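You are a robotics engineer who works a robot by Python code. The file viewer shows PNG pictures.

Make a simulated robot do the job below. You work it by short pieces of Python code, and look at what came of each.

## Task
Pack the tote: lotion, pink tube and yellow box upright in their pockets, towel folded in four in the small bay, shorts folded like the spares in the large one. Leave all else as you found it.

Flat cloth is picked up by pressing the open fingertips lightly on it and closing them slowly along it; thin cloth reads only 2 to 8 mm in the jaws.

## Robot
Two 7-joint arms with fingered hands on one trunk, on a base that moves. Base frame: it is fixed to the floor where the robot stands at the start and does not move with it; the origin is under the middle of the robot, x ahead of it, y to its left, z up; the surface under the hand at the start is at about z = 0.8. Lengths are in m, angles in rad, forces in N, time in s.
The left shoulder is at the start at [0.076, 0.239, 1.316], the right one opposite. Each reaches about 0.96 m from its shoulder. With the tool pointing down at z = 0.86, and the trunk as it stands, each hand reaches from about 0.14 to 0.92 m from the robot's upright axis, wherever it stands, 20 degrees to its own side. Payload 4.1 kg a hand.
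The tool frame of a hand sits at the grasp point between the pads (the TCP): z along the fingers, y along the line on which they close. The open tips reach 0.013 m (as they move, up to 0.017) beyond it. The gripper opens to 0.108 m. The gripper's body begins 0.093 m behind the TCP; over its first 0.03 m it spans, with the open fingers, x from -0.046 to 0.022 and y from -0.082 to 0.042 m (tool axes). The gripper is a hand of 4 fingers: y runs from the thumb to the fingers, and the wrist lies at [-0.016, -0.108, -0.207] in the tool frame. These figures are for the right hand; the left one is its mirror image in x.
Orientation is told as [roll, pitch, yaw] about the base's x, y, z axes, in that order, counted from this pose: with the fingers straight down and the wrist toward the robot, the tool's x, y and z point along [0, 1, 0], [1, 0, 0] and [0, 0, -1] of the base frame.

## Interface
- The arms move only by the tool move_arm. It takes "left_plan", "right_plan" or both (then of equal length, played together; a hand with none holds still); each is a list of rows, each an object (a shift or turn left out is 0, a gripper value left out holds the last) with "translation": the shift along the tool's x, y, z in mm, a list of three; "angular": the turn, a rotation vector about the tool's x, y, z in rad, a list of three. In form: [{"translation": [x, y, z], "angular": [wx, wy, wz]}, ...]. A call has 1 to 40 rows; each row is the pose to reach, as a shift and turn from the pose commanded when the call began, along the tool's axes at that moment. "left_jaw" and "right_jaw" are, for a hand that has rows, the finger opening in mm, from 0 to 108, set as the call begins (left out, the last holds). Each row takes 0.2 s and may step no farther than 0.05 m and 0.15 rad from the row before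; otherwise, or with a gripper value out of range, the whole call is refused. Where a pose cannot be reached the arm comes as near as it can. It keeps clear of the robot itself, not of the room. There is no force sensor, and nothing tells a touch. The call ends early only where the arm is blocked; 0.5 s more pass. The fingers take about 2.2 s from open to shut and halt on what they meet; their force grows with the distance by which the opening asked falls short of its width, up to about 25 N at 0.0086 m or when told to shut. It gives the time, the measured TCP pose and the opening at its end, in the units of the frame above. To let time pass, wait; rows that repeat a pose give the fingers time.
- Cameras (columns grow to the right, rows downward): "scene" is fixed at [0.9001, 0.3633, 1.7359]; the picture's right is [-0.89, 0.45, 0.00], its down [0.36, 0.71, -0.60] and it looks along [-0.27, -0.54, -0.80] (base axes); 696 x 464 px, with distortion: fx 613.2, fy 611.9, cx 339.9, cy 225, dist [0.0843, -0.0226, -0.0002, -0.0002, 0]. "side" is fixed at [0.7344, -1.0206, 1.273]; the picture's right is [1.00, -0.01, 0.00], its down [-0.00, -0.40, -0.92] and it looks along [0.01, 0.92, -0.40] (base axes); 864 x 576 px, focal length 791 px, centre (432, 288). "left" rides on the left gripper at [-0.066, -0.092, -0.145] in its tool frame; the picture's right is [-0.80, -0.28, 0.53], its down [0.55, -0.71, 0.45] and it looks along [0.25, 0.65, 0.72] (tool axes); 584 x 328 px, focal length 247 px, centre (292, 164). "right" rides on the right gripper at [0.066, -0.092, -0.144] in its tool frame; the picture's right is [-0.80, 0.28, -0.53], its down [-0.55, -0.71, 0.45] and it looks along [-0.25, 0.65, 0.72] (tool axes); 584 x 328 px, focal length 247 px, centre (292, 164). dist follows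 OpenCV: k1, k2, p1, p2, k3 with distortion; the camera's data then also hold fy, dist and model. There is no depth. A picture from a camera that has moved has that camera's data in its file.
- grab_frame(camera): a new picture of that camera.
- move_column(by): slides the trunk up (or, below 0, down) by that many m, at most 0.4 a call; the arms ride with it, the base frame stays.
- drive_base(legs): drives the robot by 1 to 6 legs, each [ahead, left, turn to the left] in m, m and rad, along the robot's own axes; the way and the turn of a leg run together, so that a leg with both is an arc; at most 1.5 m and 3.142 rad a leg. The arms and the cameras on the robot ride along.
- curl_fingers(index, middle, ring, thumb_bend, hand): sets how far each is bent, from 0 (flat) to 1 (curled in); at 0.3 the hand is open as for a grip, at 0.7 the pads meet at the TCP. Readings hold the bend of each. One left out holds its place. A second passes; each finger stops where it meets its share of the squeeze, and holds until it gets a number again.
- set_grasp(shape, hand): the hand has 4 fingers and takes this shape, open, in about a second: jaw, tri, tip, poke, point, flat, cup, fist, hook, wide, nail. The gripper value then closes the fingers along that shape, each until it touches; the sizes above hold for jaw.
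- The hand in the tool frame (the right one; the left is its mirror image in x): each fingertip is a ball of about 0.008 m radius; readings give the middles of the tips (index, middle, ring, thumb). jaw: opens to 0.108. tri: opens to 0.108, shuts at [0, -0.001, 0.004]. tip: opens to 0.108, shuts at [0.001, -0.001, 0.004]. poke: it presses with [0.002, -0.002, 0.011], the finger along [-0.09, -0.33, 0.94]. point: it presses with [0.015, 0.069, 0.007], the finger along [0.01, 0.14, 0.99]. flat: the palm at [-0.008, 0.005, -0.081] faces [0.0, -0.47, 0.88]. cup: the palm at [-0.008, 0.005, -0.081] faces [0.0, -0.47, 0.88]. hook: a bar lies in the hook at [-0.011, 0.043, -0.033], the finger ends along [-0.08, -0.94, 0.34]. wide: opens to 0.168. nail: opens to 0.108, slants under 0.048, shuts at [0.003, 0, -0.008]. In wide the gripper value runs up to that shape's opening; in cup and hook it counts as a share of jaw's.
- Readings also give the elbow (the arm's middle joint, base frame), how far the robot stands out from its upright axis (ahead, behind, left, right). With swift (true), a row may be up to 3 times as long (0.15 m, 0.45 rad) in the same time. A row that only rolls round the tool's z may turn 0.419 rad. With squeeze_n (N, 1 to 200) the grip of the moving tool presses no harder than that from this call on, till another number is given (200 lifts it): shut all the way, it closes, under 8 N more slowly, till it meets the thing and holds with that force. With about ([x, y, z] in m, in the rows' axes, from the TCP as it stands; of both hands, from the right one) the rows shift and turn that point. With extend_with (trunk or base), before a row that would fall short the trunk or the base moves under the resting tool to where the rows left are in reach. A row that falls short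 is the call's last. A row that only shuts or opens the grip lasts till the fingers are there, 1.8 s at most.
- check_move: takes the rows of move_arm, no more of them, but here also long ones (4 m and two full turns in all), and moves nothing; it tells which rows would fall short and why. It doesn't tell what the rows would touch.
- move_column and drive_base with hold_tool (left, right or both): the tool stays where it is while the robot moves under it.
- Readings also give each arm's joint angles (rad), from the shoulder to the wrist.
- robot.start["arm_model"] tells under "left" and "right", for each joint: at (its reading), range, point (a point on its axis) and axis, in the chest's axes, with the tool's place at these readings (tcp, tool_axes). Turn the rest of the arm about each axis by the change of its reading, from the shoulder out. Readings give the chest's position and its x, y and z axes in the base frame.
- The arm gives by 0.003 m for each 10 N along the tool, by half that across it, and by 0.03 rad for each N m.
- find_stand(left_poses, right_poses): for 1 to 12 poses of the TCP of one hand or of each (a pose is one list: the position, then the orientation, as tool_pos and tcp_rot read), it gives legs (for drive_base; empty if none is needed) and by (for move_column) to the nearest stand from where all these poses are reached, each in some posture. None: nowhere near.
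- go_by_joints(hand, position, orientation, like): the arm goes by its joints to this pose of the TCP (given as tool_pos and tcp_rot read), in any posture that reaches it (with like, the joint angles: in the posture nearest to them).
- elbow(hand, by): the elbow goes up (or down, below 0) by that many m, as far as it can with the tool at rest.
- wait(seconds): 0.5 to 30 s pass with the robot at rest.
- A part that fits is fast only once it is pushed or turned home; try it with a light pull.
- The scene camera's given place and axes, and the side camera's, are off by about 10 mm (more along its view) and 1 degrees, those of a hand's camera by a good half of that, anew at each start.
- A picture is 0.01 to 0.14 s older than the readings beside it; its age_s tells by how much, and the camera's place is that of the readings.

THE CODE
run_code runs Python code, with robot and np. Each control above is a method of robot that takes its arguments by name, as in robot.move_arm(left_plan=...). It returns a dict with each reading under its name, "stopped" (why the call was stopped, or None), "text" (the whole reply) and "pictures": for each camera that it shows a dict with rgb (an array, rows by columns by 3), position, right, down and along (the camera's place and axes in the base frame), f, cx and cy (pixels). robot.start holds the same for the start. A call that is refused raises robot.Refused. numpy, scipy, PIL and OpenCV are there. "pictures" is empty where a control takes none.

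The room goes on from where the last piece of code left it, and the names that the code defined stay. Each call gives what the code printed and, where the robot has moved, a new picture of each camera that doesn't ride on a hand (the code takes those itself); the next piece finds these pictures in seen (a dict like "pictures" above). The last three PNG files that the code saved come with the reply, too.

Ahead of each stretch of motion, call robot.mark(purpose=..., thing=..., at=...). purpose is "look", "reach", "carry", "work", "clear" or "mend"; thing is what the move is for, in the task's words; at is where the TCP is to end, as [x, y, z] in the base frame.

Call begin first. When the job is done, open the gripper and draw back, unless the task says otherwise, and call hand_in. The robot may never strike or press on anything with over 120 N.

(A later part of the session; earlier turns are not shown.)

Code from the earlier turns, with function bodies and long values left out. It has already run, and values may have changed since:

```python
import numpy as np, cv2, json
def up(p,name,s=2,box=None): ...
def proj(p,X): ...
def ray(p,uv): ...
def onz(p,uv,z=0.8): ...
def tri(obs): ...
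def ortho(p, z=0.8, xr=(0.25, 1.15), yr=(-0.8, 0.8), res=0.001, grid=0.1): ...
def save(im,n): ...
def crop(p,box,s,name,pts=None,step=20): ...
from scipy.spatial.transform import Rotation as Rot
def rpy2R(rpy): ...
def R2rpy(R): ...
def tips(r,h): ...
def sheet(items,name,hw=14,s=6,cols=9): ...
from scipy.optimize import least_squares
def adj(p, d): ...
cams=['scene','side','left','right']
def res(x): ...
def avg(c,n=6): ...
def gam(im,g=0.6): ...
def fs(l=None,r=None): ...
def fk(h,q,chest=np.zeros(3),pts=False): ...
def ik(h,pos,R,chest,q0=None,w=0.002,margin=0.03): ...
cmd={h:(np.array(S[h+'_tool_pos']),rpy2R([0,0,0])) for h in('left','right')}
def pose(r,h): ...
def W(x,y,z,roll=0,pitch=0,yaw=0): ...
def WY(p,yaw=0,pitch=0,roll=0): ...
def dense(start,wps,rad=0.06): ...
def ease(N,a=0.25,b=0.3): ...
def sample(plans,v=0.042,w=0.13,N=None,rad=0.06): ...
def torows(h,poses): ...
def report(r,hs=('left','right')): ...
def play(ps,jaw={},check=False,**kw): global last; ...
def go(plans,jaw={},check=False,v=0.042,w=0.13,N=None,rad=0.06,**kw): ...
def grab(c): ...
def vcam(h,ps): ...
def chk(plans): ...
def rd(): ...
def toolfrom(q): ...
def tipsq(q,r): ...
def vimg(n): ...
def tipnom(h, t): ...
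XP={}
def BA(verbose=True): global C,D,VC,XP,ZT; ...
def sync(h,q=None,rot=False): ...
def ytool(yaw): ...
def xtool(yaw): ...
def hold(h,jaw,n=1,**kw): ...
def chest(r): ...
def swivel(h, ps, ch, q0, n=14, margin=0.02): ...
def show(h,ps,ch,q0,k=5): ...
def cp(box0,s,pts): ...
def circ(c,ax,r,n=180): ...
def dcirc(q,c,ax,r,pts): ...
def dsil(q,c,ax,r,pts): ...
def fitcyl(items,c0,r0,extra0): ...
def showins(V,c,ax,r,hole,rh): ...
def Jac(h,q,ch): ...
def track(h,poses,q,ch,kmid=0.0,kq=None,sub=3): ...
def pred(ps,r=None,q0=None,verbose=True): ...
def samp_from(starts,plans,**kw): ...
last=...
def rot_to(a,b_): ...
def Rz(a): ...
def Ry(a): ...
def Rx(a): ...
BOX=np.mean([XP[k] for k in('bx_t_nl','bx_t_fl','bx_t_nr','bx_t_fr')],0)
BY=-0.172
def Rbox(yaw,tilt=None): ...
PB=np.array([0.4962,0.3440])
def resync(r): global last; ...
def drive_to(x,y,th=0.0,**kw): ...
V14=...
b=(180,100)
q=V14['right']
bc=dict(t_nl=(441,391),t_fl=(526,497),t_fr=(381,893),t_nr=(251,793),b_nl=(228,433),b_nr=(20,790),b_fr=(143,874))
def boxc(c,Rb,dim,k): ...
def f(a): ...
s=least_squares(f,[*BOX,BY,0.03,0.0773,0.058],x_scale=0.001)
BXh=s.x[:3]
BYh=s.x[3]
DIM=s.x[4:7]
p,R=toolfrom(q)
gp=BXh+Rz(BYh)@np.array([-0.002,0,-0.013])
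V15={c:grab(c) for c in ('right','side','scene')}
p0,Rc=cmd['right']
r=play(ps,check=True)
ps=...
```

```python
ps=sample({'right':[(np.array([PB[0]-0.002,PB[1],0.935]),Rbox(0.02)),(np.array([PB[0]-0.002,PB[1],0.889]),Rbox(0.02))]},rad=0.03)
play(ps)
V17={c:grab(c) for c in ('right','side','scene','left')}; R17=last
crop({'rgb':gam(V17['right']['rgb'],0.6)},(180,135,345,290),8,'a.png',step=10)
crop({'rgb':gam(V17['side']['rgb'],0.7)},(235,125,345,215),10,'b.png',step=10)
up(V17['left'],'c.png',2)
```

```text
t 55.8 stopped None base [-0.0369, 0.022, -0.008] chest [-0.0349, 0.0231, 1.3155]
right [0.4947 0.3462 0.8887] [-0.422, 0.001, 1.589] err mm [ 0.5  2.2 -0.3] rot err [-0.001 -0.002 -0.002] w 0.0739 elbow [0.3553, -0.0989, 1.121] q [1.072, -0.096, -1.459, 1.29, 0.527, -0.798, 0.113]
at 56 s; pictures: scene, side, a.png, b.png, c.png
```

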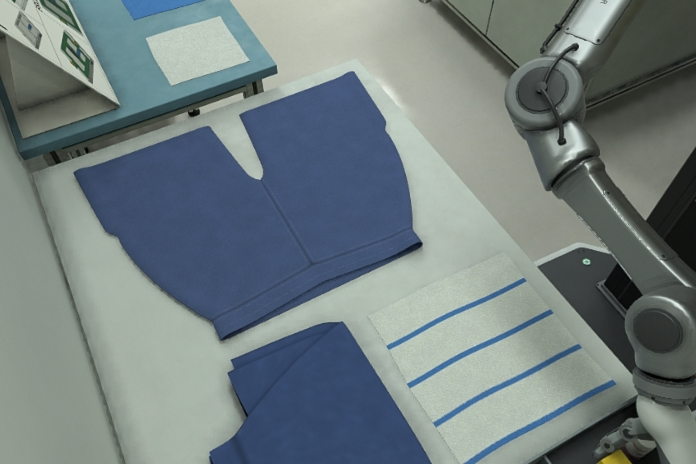

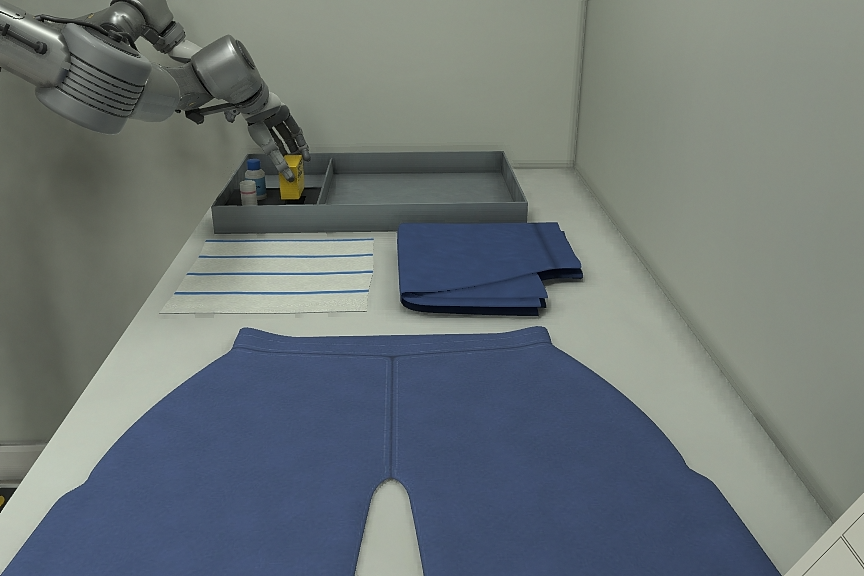

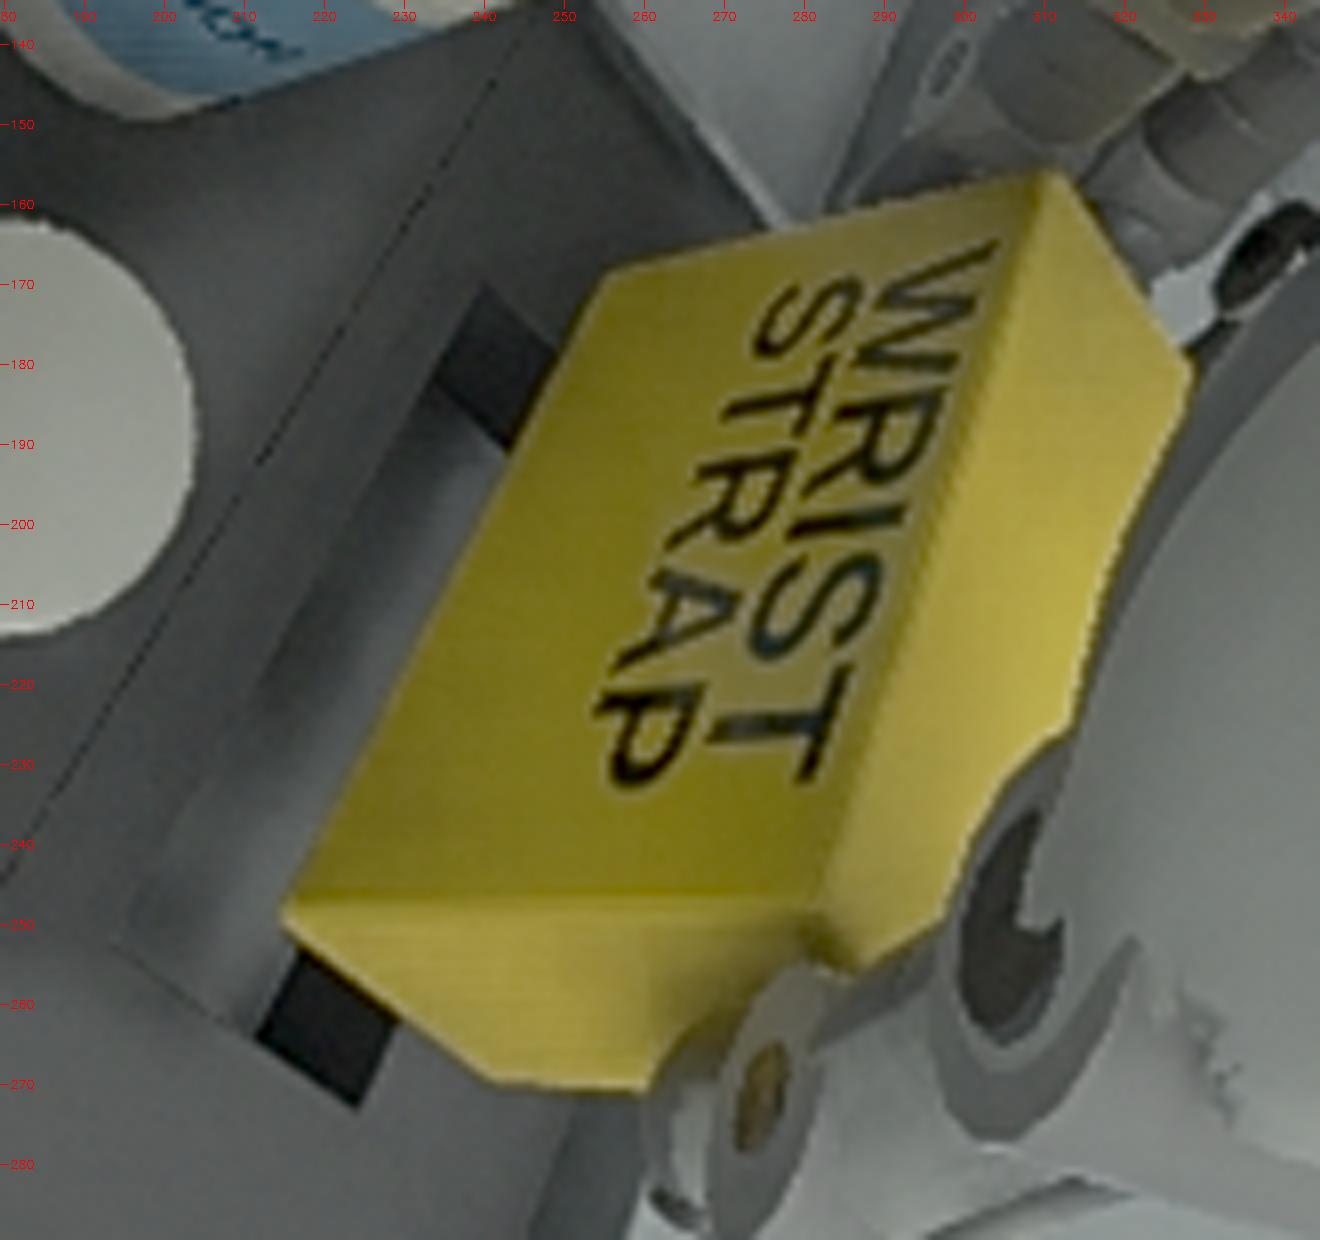

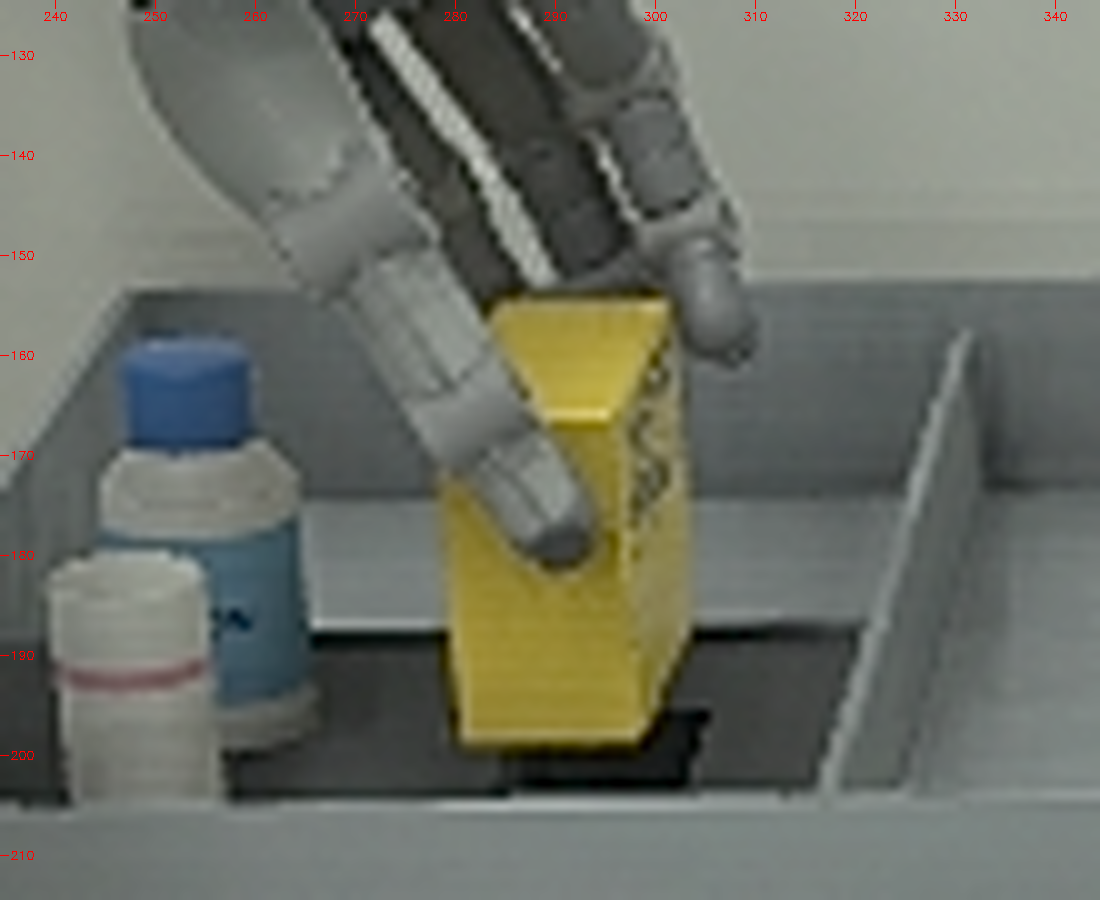

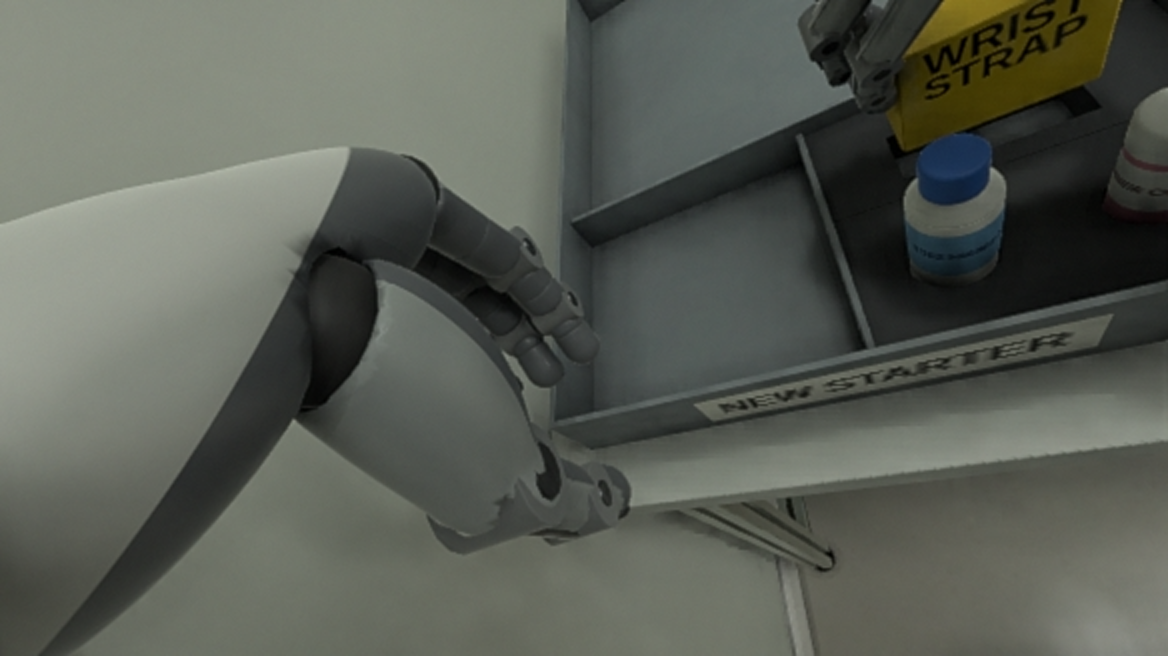

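```python
q0=V17['right']; qs=V17['side']; b=(180,135); sb=(235,125)
bc=dict(b_nl=(608,270),t_nl=(1050,168),t_nr=(812,905),b_nr=(278,912),b_fr=(487,1084))
bs=dict(t_fr=(613,414),t_fl=(670,297),b_fr=(640,745),b_nr=(461,745),b_fl=(694,632),t_nl=(500,298))
pk=dict(t_nl=(484,286),t_nr=(110,942),t_fr=(357,1110))
def f(a):
    q=adj(q0,a[6:12]); Rb=Rot.from_rotvec(a[3:6]).as_matrix(); pc=np.array([a[12],a[13],0.8252]); Rp=Rz(a[14]); pd=[a[15],a[16],0.02]
    o=[proj(q,boxc(a[:3],Rb,DIM,k))[0]-cp(b,8,[u])[0] for k,u in bc.items()]
    o+=[(proj(qs,boxc(a[:3],Rb,DIM,k))[0]-cp(sb,10,[u])[0]) for k,u in bs.items()]
    o+=[proj(q,boxc(pc,Rp,pd,k))[0]-cp(b,8,[u])[0] for k,u in pk.items()]
    o+=[(boxc(pc,Rp,pd,k)-XP[n])[:2]/0.0015 for k,n in(('t_fl','pk_fl'),('t_fr','pk_fr'),('t_nr','pk_nr'))]
    o+=[proj(qs,boxc(pc,Rp,pd,'t_nl'))[0]-(287,196.3),proj(qs,boxc(pc,Rp,pd,'t_fl'))[0]-(305.8,195.9)]
    o+=[a[6:9]/0.012,a[9:12]/0.008,[(a[14]-0.02)/0.02]]
    return np.concatenate(o)
s=least_squares(f,np.r_[PB,0.90,0,0,0.02,np.zeros(6),PB,0.02,0.034,0.083],x_scale=0.001); a=s.x; print(a,np.round(s.fun,1))
Rb=Rot.from_rotvec(a[3:6]).as_matrix(); foot=a[:3]+Rb@[0,0,-DIM[2]]; print('foot',foot,'pocket',a[12:14],'shift',a[12:14]-foot[:2])
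```

```text
[ 0.4961  0.3458  0.9017 -0.017   0.003   0.0111  0.0018  0.0021  0.002  -0.0012  0.0009 -0.001   0.4961  0.3437  0.0234  0.0342  0.0818] [-0.3  0.6  0.2 -0.1 -0.1  0.2 -0.4  0.   0.5 -0.6  0.1  0.2  0.2  1.  -0.4 -0.5 -0.1 -0.5 -0.2 -1.5  0.2  1.   0.2 -0.3 -0.1 -0.  -0.1  0.2 -0.1
 -0.6  0.1  0.1  0.2  0.3  0.1 -0.3 -0.1 -0.1  0.1  0.2  0.2 -0.2  0.1 -0.1  0.2]
foot [0.4959 0.3448 0.8438] pocket [0.4961 0.3437] shift [ 0.0002 -0.0011]
at 56 s; pictures: none, as the robot has not moved
```

```python
qc=adj(q0,a[6:12])
p,R=toolfrom(q0); p=p+(qc['position']-q0['position'])
cmd['right']=(p,R)
dR=Rz(a[14])@Rb.T; dR=Rot.from_rotvec(Rot.from_matrix(dR).as_rotvec()*np.array([0.8,0.8,1])).as_matrix()
def at(z): return (np.array([a[12],a[13],z])-dR@(foot-p),dR@R)
play({'right':[at(z) for z in (0.839,0.833,0.828,0.823,0.816,0.810,0.8055)]})
V18={c:grab(c) for c in ('right','side','left')}
crop({'rgb':gam(V18['right']['rgb'],0.6)},(180,135,345,290),6,'a.png',step=10)
crop({'rgb':gam(V18['side']['rgb'],0.7)},(235,125,345,215),8,'b.png',step=10); print(last['right_fingertips'])
```

```text
t 57.8 stopped None base [-0.0369, 0.022, -0.008] chest [-0.0349, 0.0232, 1.3148]
right [0.4955 0.3434 0.851 ] [-0.423, -0.012, 1.602] err mm [ 1.8  1.8 -0.2] rot err [0.003 0.002 0.002] w 0.0739 elbow [0.3631, -0.0934, 1.1388] q [1.141, -0.089, -1.646, 1.216, 0.517, -0.618, 0.291]
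[[0.0089, 0.0457, 0.0038], [-0.0092, 0.0458, 0.0034], [-0.0284, 0.0396, -0.0004], [-0.005, -0.0444, 0.0033]]
at 58 s; pictures: scene, side, a.png, b.png
```

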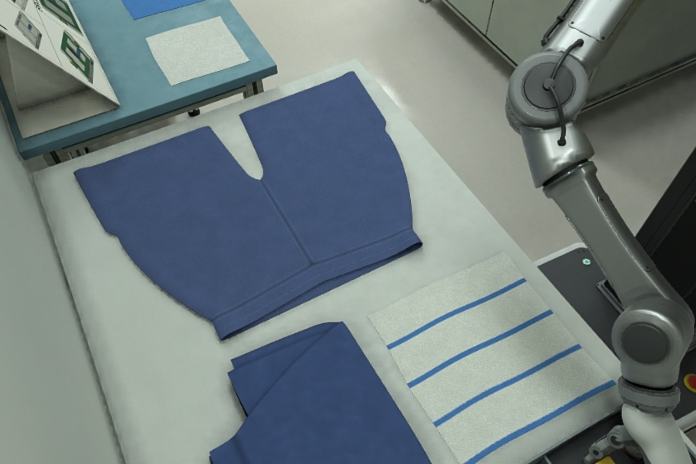

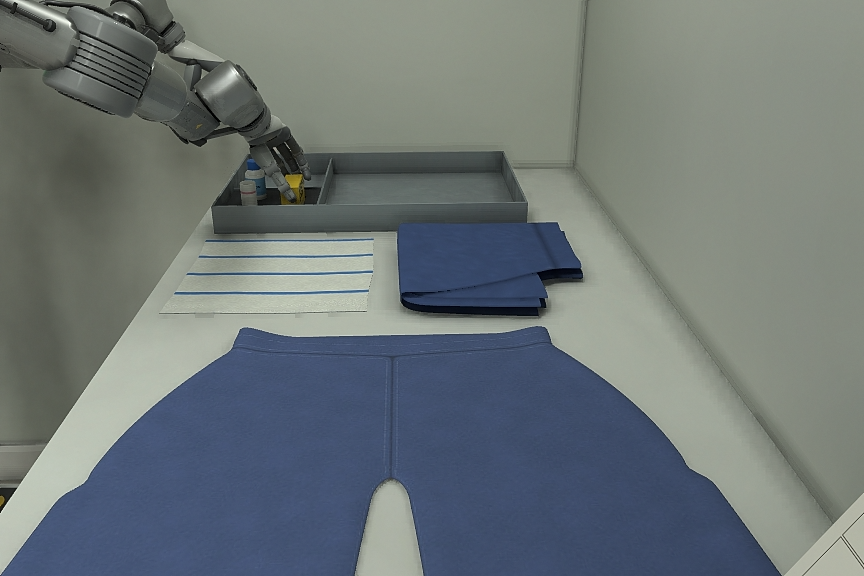

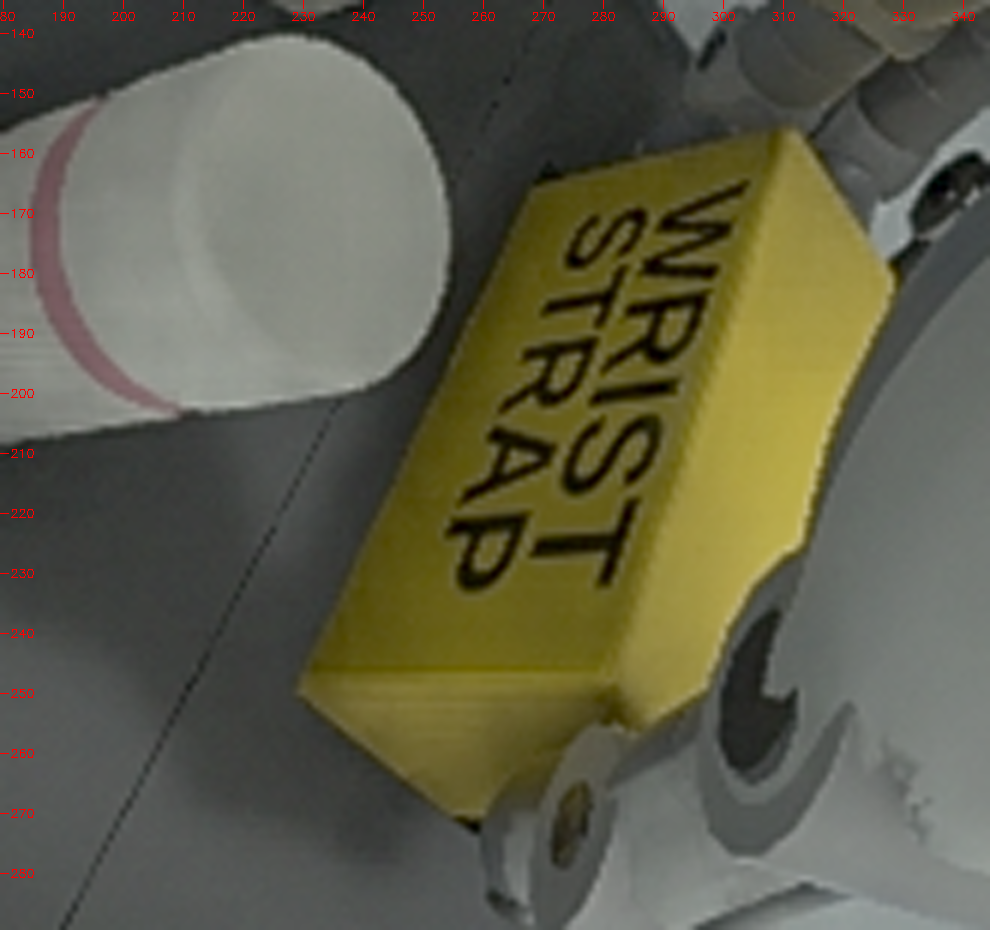

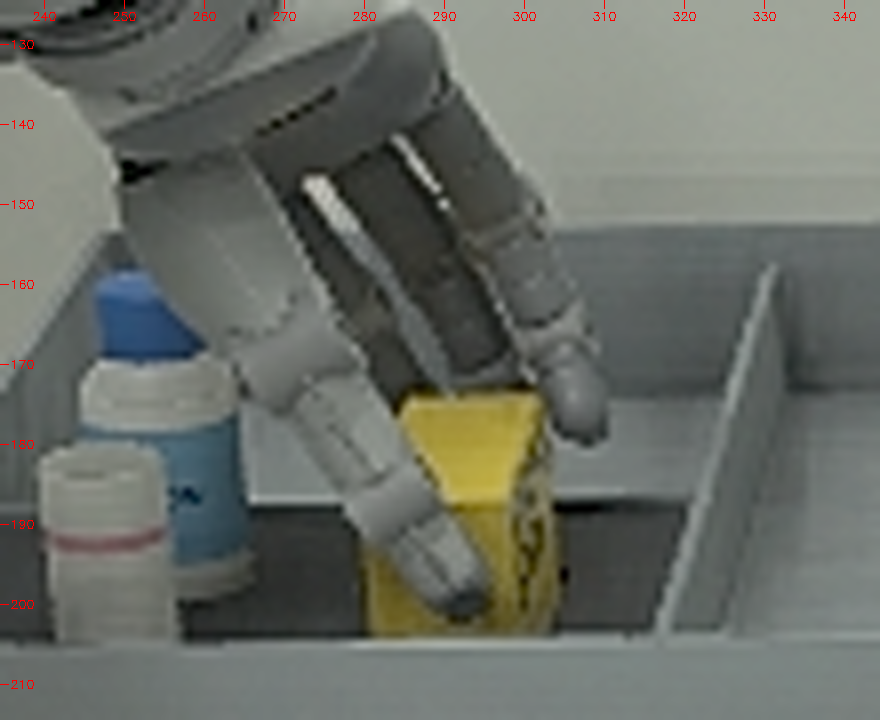

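```python
robot.mark(purpose='clear',thing='yellow box',at=[0.49,0.33,0.93])
hold('right',92)
TY=0.02
gR=np.array([0.620,-0.029]); gL=np.array([0.615,0.201])
p0,Rc=cmd['right']; pl0=cmd['left'][0]
ps=sample({'right':[(p0+[-0.005,0,0.08],Rc),WY([0.58,0.03,0.93],0.45,-0.1),WY([*gR,0.845],TY,-0.03)],
           'left':[WY([0.50,0.36,0.95],0.15),WY([0.60,0.22,0.91],TY,-0.03),WY([*gL,0.845],TY,-0.03)]},rad=0.05)
N=len(ps['left']); 
pl=sample({'left':[WY([0.50,0.36,0.95],0.15),WY([0.60,0.22,0.91],TY,-0.03),WY([*gL,0.845],TY,-0.03)]},N=N-5,rad=0.05)['left']
ps['left']=[cmd['left']]*5+pl
o=pred(ps); print([round(float(np.linalg.norm(a[0]-b_[0])),2) for a,b_ in zip(ps['left'],ps['right'])])
play(ps,check=True)
PS_T=ps
st={h:ps[h][-1] for h in ps}; qq={h:o[h][-1][0] for h in ps}
ps2=samp_from(st,{h:[WY([*g_,0.81],TY),WY([g_[0]-0.09,g_[1],0.90],TY,-0.35),WY([g_[0]-0.18,g_[1],0.825],TY,-0.7),WY([g_[0]-0.24,g_[1],0.89],TY,-0.7)] for h,g_ in(('left',gL),('right',gR))})
o2=pred(ps2,q0=qq)
```

```text
t 59.1 stopped None base [-0.0369, 0.022, -0.008] chest [-0.0349, 0.0232, 1.3148]
right [0.4955 0.3434 0.8511] [-0.423, -0.012, 1.602] err mm [ 1.8  1.8 -0.1] rot err [0.003 0.002 0.002] w 0.0931 elbow [0.3631, -0.0934, 1.1388] q [1.141, -0.089, -1.646, 1.216, 0.517, -0.618, 0.291]
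right 19 rows; elbow min [ 0.3061 -0.3411  1.0592] max [ 0.395  -0.0958  1.1752] end [ 0.3061 -0.321   1.0592] margin [1.74 0.34 0.93 0.67 2.3  0.77 1.72] err 0.0
left 19 rows; elbow min [-0.1098  0.3871  0.9967] max [0.2136 0.5372 1.077 ] end [0.2136 0.3871 0.9967] margin [0.66 0.81 1.91 0.1  2.48 0.5  2.17] err 0.0
[0.26, 0.25, 0.25, 0.27, 0.28, 0.3, 0.31, 0.31, 0.3, 0.3, 0.29, 0.29, 0.27, 0.27, 0.25, 0.23, 0.23, 0.23, 0.23]
19 rows: every row is in reach
left fingertips at the last pose, as now bent (base frame): [[0.642, 0.191, 0.842], [0.643, 0.209, 0.842], [0.644, 0.227, 0.846], [0.585, 0.201, 0.841]]
right fingertips at the last pose, as now bent (base frame): [[0.676, -0.018, 0.84], [0.676, -0.035, 0.84], [0.676, -0.054, 0.844], [0.568, -0.035, 0.838]]
left 11 rows; elbow min [-0.1282  0.3738  0.9565] max [0.2117 0.4106 0.9948] end [-0.1282  0.38    0.9835] margin [0.68 0.75 1.86 0.45 1.53 0.79 1.45] err 0.0
right 11 rows; elbow min [ 0.1213 -0.3791  0.9795] max [ 0.3036 -0.3175  1.0554] end [ 0.1213 -0.3791  0.9795] margin [1.37 0.83 1.11 0.53 1.77 0.54 1.23] err 0.0
at 59 s; pictures: scene, side
```

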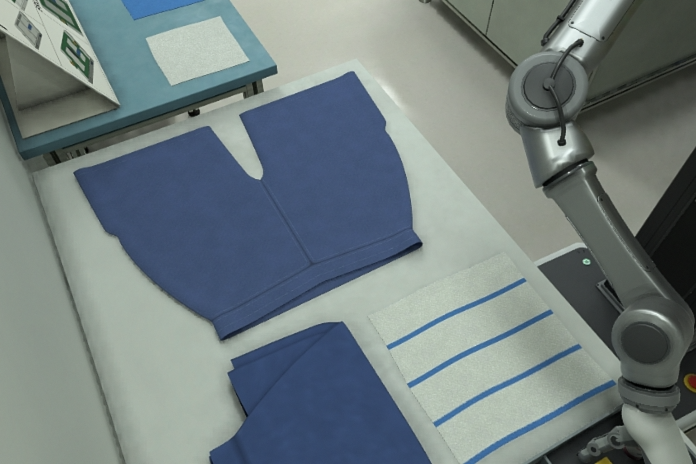

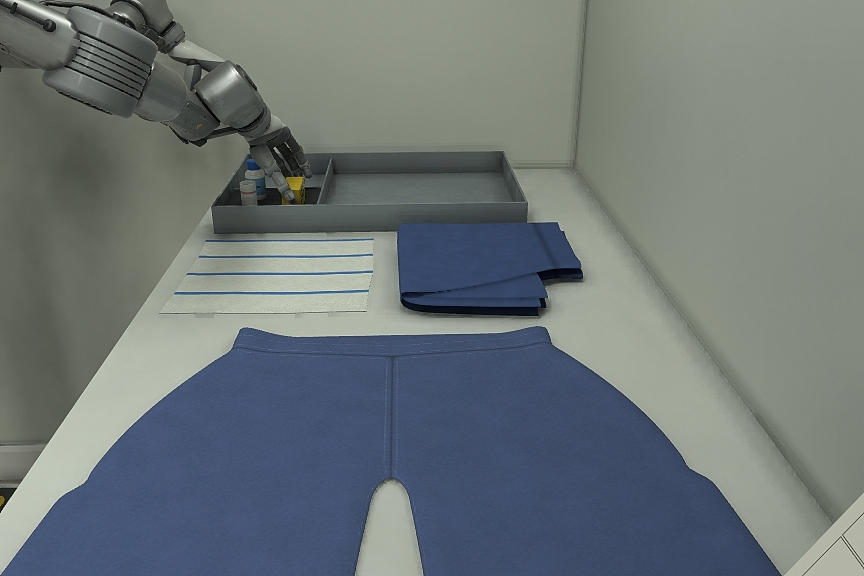

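```python
robot.mark(purpose='reach',thing='towel',at=[0.62,-0.029,0.811])
ps=sample({'right':[(p0+[-0.005,0,0.08],Rc),WY([0.58,0.03,0.93],0.45,-0.1),WY([*gR,0.855],TY,-0.03)]},rad=0.05,N=19)
ps['left']=[cmd['left']]*5+sample({'left':[WY([0.50,0.36,0.95],0.15),WY([0.60,0.22,0.91],TY,-0.03),WY([*gL,0.855],TY,-0.03)]},N=14,rad=0.05)['left']
play(ps,jaw={'left':36})
V19={c:grab(c) for c in cams}; R19=last
TP=np.array([XP[k] for k in('tw_fr','s1f','s2f','s3f','s4f','s1n','s3n','s4n')])
crop(V19['left'],(0,0,584,328),2,'a.png',proj(V19['left'],TP),step=50);crop(V19['right'],(0,0,584,328),2,'b.png',proj(V19['right'],TP),step=50)
crop(V19['side'],(200,130,460,330),5,'c.png',np.vstack([proj(V19['side'],tipsq(V19[h],last)) for h in('left','right')]))
for h in('left','right'): print(toolfrom(V19[h])[0])
```

```text
t 63.5 stopped None base [-0.0369, 0.022, -0.008] chest [-0.0315, 0.0203, 1.3148]
right [ 0.6231 -0.0286  0.8538] [0.004, -0.024, 0.024] err mm [ 3.1  0.4 -1.2] rot err [0.004 0.006 0.004] w 0.0936 elbow [0.311, -0.3275, 1.0681] q [0.74, 0.443, -1.154, 1.607, 0.202, -1.262, 1.297]
left [0.6147 0.2004 0.8572] [-0.005, -0.027, 0.022] err mm [-0.3 -0.6  2.2] rot err [-0.005  0.003  0.002] w 0.0347 elbow [0.2119, 0.3859, 0.9947] q [0.387, 0.426, -0.628, 1.73, 0.096, -1.279, 0.822]
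[0.6152 0.1989 0.8552]
[ 0.622  -0.0286  0.8543]
at 64 s; pictures: scene, side, a.png, b.png, c.png
```

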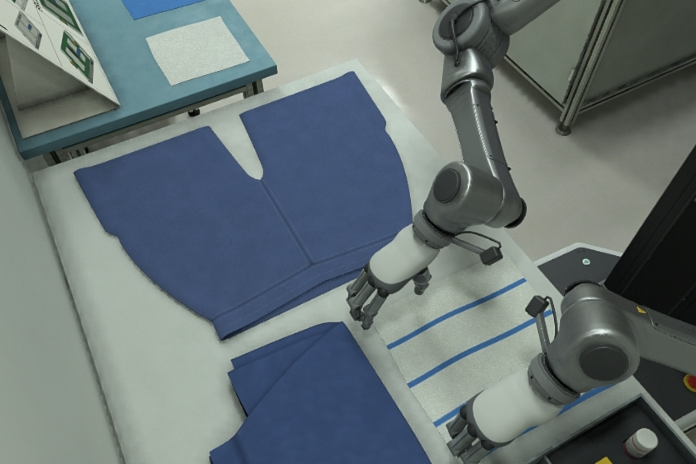

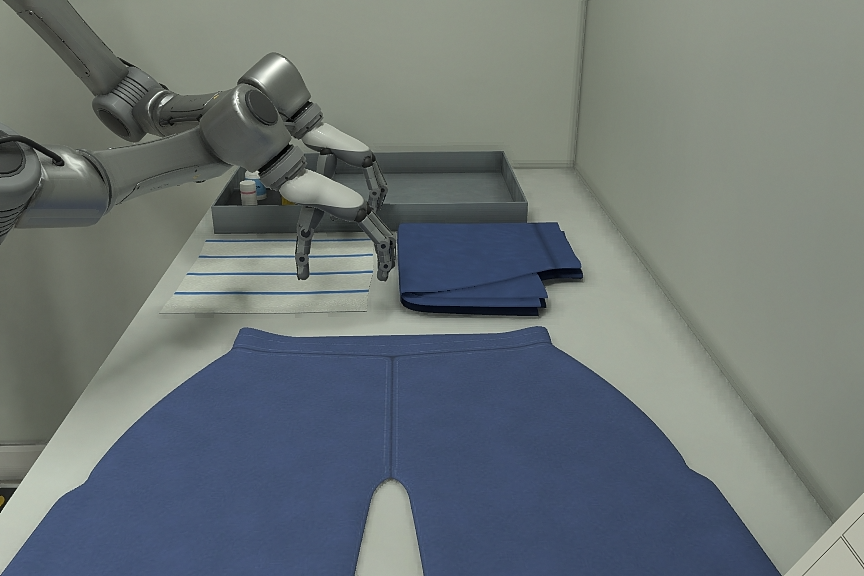

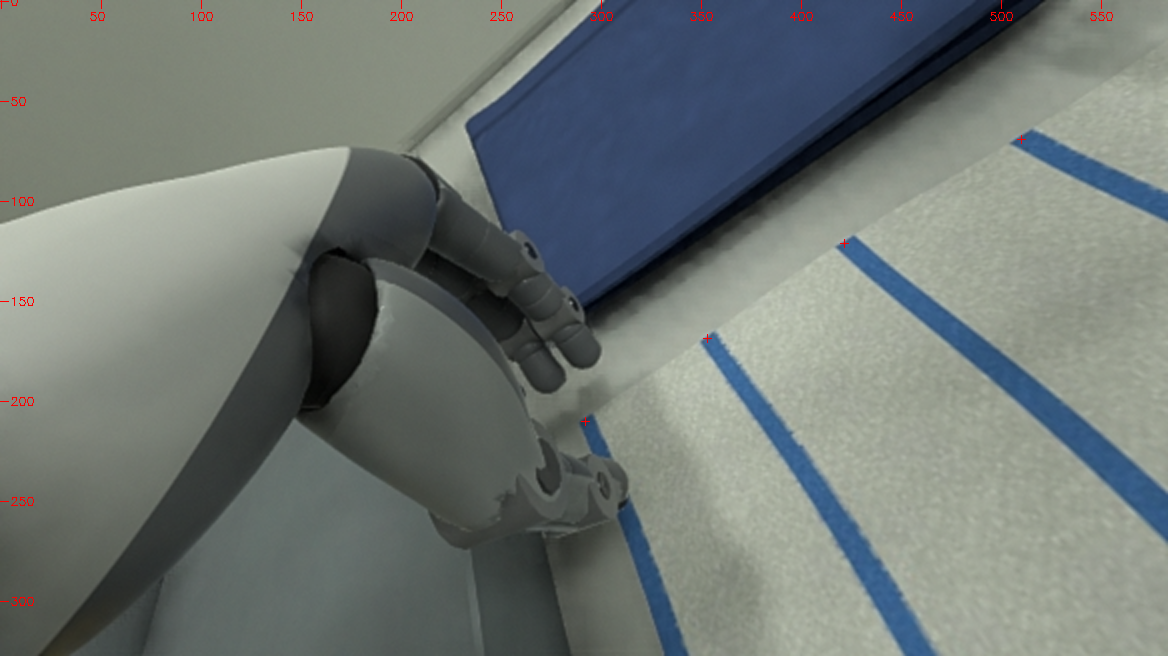

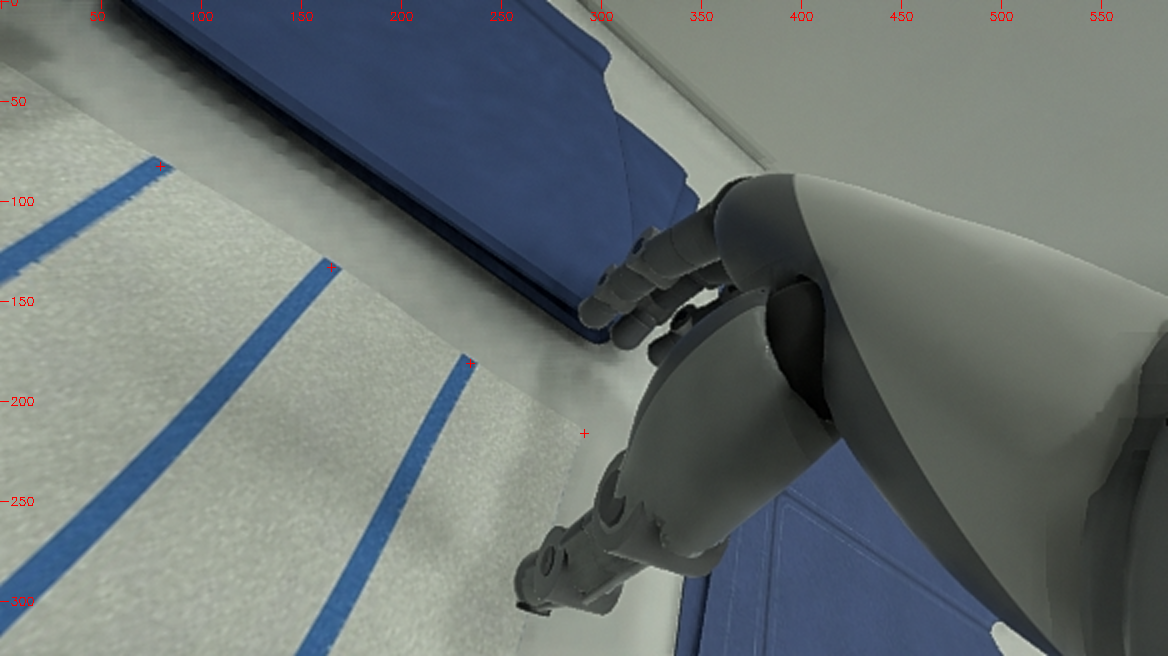

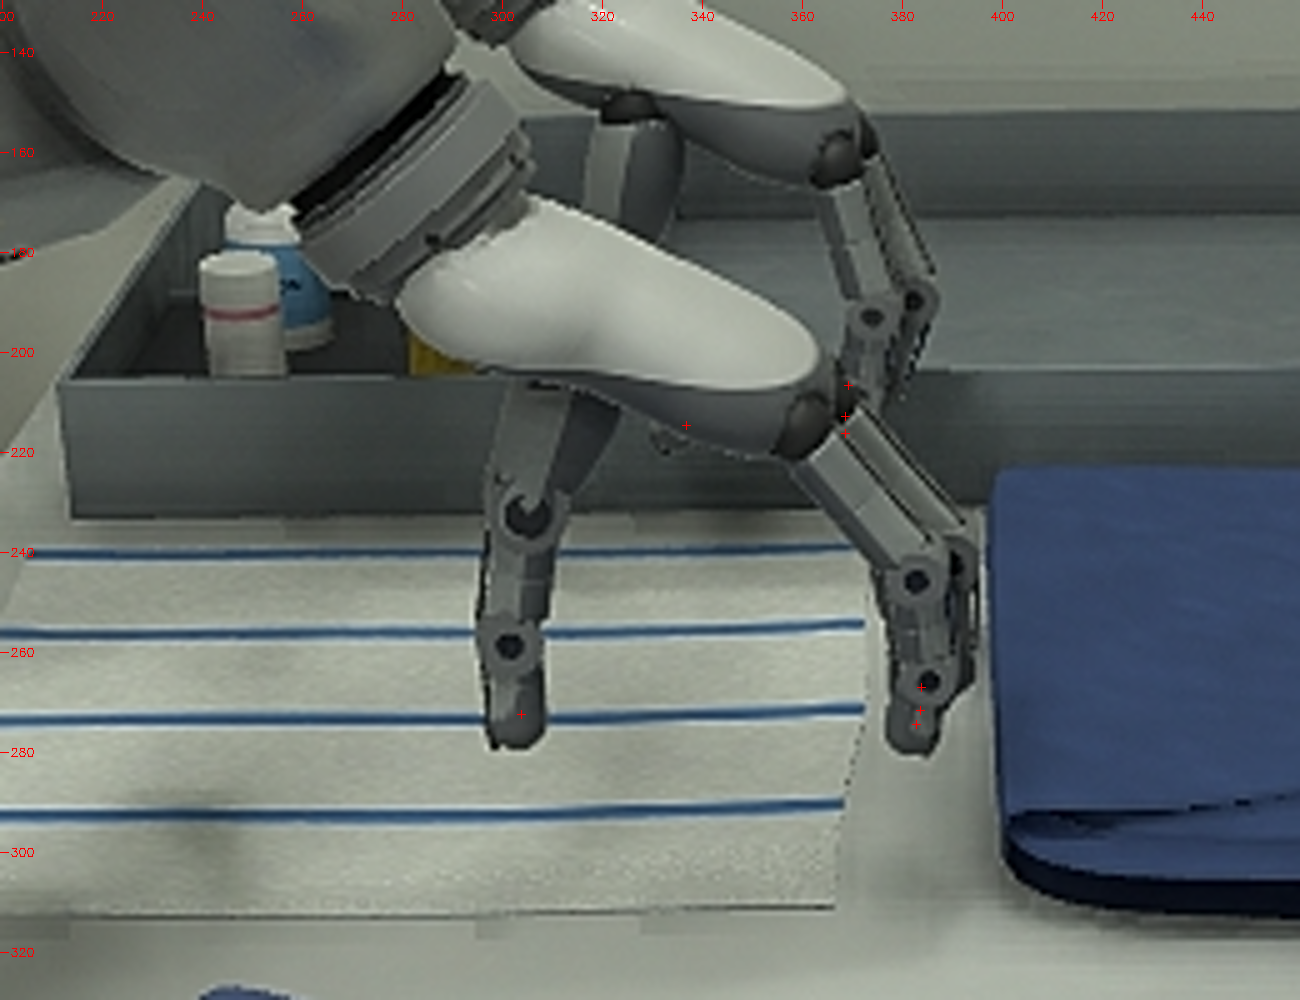

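```python
def pnp_shift(q,obs,rot=0.004):
    def f(a):
        qq=adj(q,np.r_[a[3:],0,0,0]); qq['position']=q['position']+a[:3]
        return np.r_[np.concatenate([proj(qq,X)[0]-u for X,u in obs])/0.5,a[:3]/0.003,a[3:]/rot]
    s=least_squares(f,np.zeros(6),x_scale=0.001); print('shift',s.x,np.round(s.fun[:-6]*0.5,1)); return s.x[:3]
dR_=pnp_shift(V19['right'],[(XP['s3f'],(82,81)),(XP['s2f'],(166.3,131.7)),(XP['s1f'],(234.7,179.3))])
dL_=pnp_shift(V19['left'],[(XP['s1f'],(511.5,68)),(XP['s2f'],(423.5,120.5)),(XP['s3f'],(354.3,168.7)),(XP['s4f'],(293.7,208.5))])
for h,d in(('right',dR_),('left',dL_)):
    p,R=toolfrom(V19[h]); cmd[h]=(p+d,R); print(h,cmd[h][0])
gR=np.array([0.620,-0.029]); gL=np.array([0.615,0.201])
ps={h:[WY([*g_,z],TY,-0.03) for z in (0.851,0.844,0.836,0.828,0.821,0.816,0.8125,0.8105)] for h,g_ in(('left',gL),('right',gR))}
play(ps,jaw={'right':36})
for h in('left','right'): print(last[h+'_fingertips'],tips(last,h))
V20={c:grab(c) for c in cams}
crop(V20['left'],(200,100,420,290),4,'a.png');crop(V20['right'],(160,100,380,290),4,'b.png')
crop(V20['side'],(280,200,420,330),7,'c.png')
```

```text
shift [-0.0021 -0.0005  0.0006  0.0003 -0.0003 -0.0026] [-0.2  0.3  0.  -0.2  0.2 -0. ]
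shift [-0.0004  0.001   0.0004 -0.0009 -0.0015  0.0004] [ 0.1  0.2 -0.2 -0.   0.3 -0.7 -0.2  0.6]
right [ 0.6199 -0.0292  0.8549]
left [0.6148 0.1999 0.8556]
t 65.4 stopped None base [-0.037, 0.022, -0.008] chest [-0.0352, 0.02, 1.3144]
left [0.6144 0.2017 0.8134] [0.003, -0.032, 0.022] err mm [-0.6  0.7  2.9] rot err [ 0.003 -0.002  0.002] w 0.0355 elbow [0.2043, 0.3775, 0.9878] q [0.365, 0.398, -0.648, 1.618, 0.051, -1.168, 0.831]
right [ 0.6206 -0.0272  0.8135] [0.009, -0.031, 0.021] err mm [0.6 1.8 3. ] rot err [ 0.009 -0.001  0.001] w 0.0369 elbow [0.3054, -0.3155, 1.0541] q [0.71, 0.412, -1.189, 1.501, 0.152, -1.162, 1.323]
[[-0.0095, 0.0262, 0.0036], [0.0091, 0.0254, 0.0041], [0.0279, 0.026, -0.0005], [0.0018, -0.0258, 0.0027]] [[0.6409 0.1928 0.8106]
 [0.6397 0.2114 0.8101]
 [0.6397 0.2302 0.8148]
 [0.5887 0.2029 0.8099]]
[[0.0084, 0.0248, 0.0038], [-0.0092, 0.0252, 0.004], [-0.027, 0.0257, -0.0002], [-0.0024, -0.0269, 0.0036]] [[ 0.6453 -0.0182  0.8105]
 [ 0.6461 -0.0358  0.8102]
 [ 0.6469 -0.0537  0.8143]
 [ 0.5939 -0.0301  0.809 ]]
at 65 s; pictures: scene, side, a.png, b.png, c.png
```

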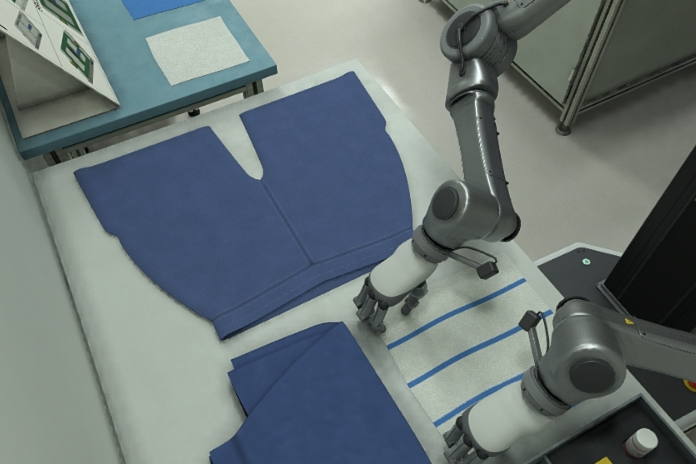

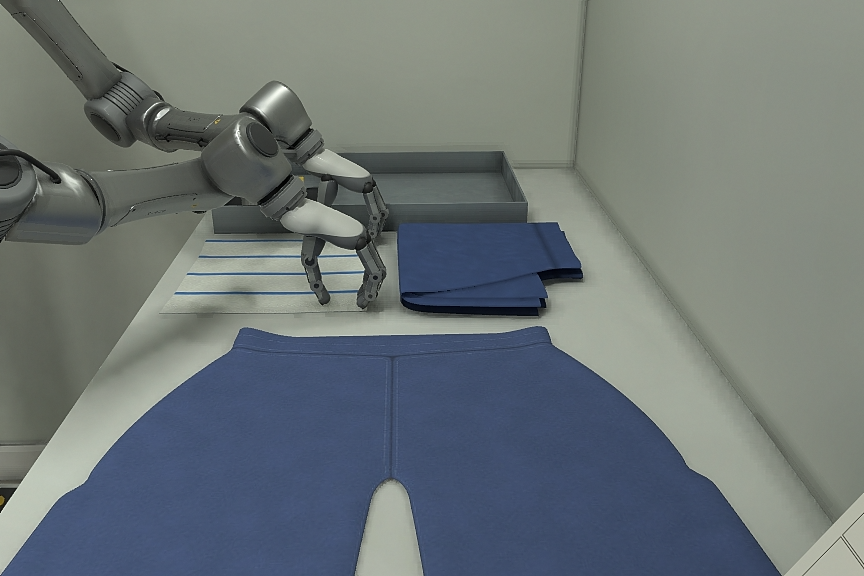

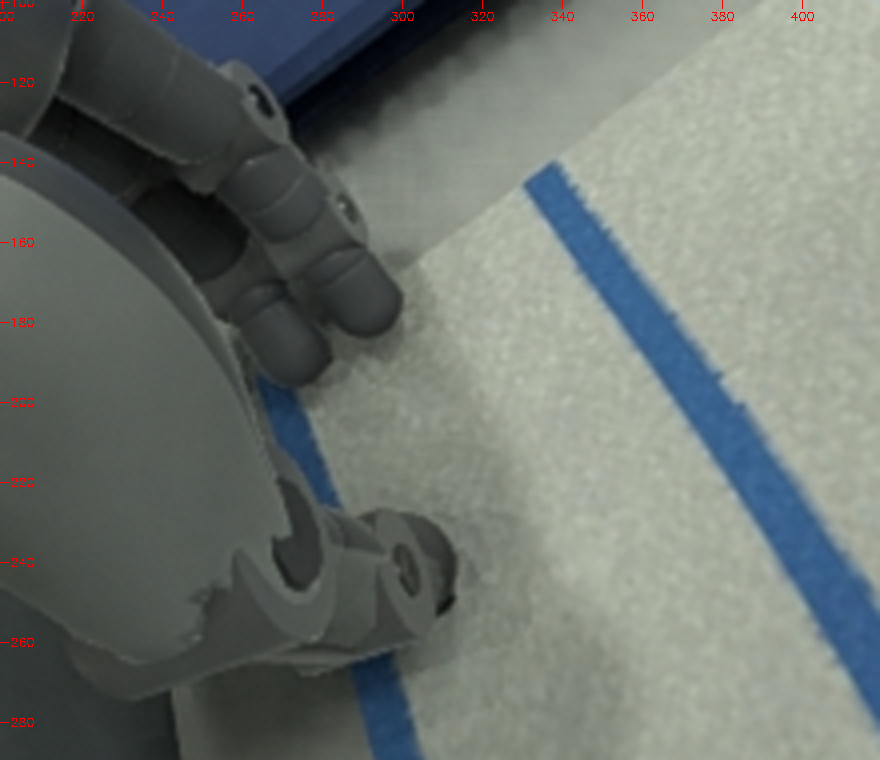

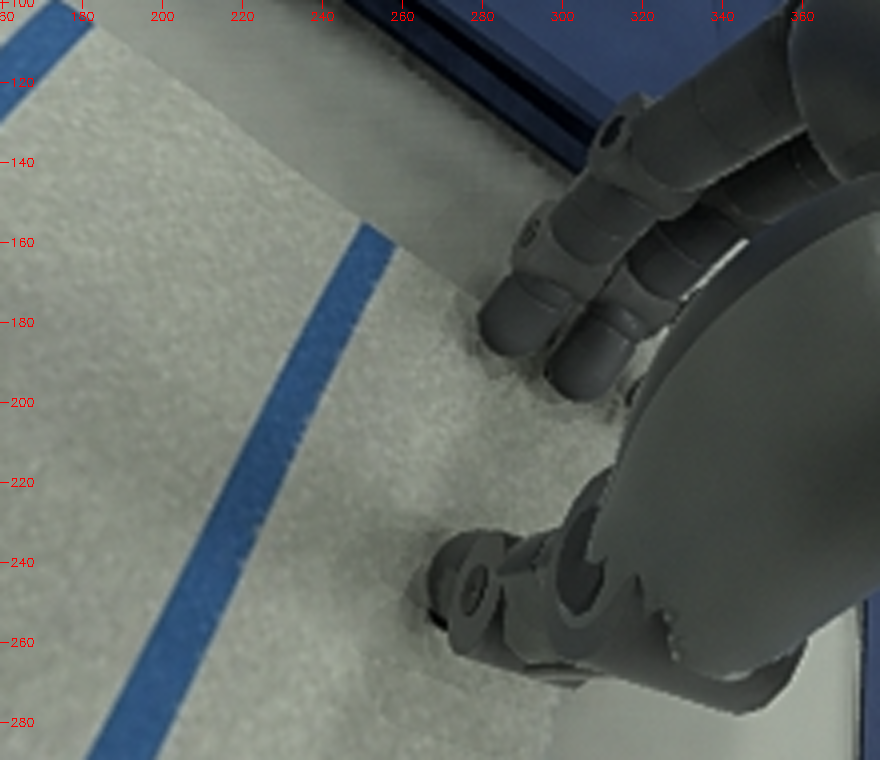

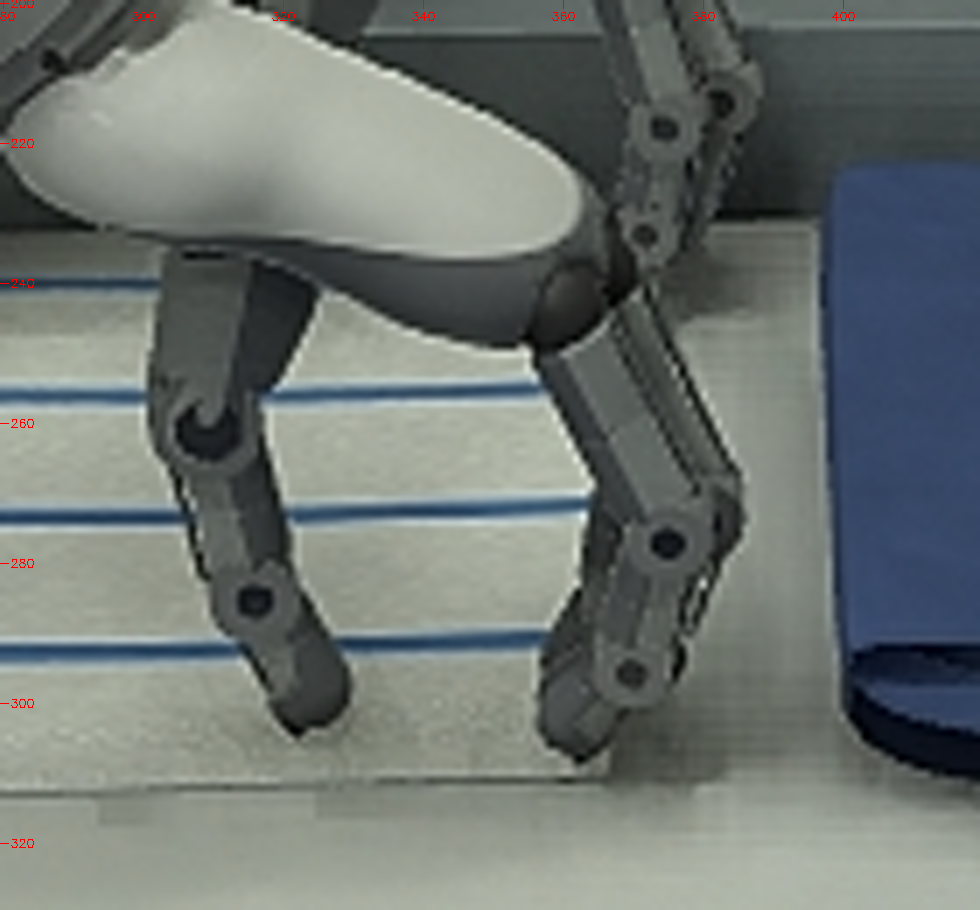

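```python
up(V20['left'],'a.png',2); up(V20['right'],'b.png',2)
for h,obs in(('left',[('s3f',(335,143))]),('right',[('s1f',(255,158.3)),('s2f',(179,102.7))])):
    print(h,toolfrom(V20[h])[0],R2rpy(toolfrom(V20[h])[1]),[(k,proj(V20[h],XP[k])[0].round(1)) for k in('s1f','s2f','s3f')])
    d=pnp_shift(V20[h],[(XP[k],u) for k,u in obs]); print(toolfrom(V20[h])[0]+d)
```

```text
left [0.6137 0.2008 0.813 ] [ 0.0048 -0.0305  0.0217] [('s1f', array([517.2,  16.8])), ('s2f', array([413.4,  84.1])), ('s3f', array([335.1, 142.1]))]
shift [ 0.0004 -0.0004  0.0003  0.0002  0.     -0.    ] [ 0. -0.]
[0.6141 0.2004 0.8133]
right [ 0.6212 -0.0276  0.8142] [ 0.006  -0.03    0.0229] [('s1f', array([255.1, 160.4])), ('s2f', array([177.4, 103.8])), ('s3f', array([79.6, 42. ]))]
shift [-0.0031 -0.0005  0.0018 -0.0003 -0.0002 -0.0004] [ 0.2  0.1 -0.2 -0.1]
[ 0.6181 -0.0281  0.8159]
at 65 s; pictures: a.png, b.png
```

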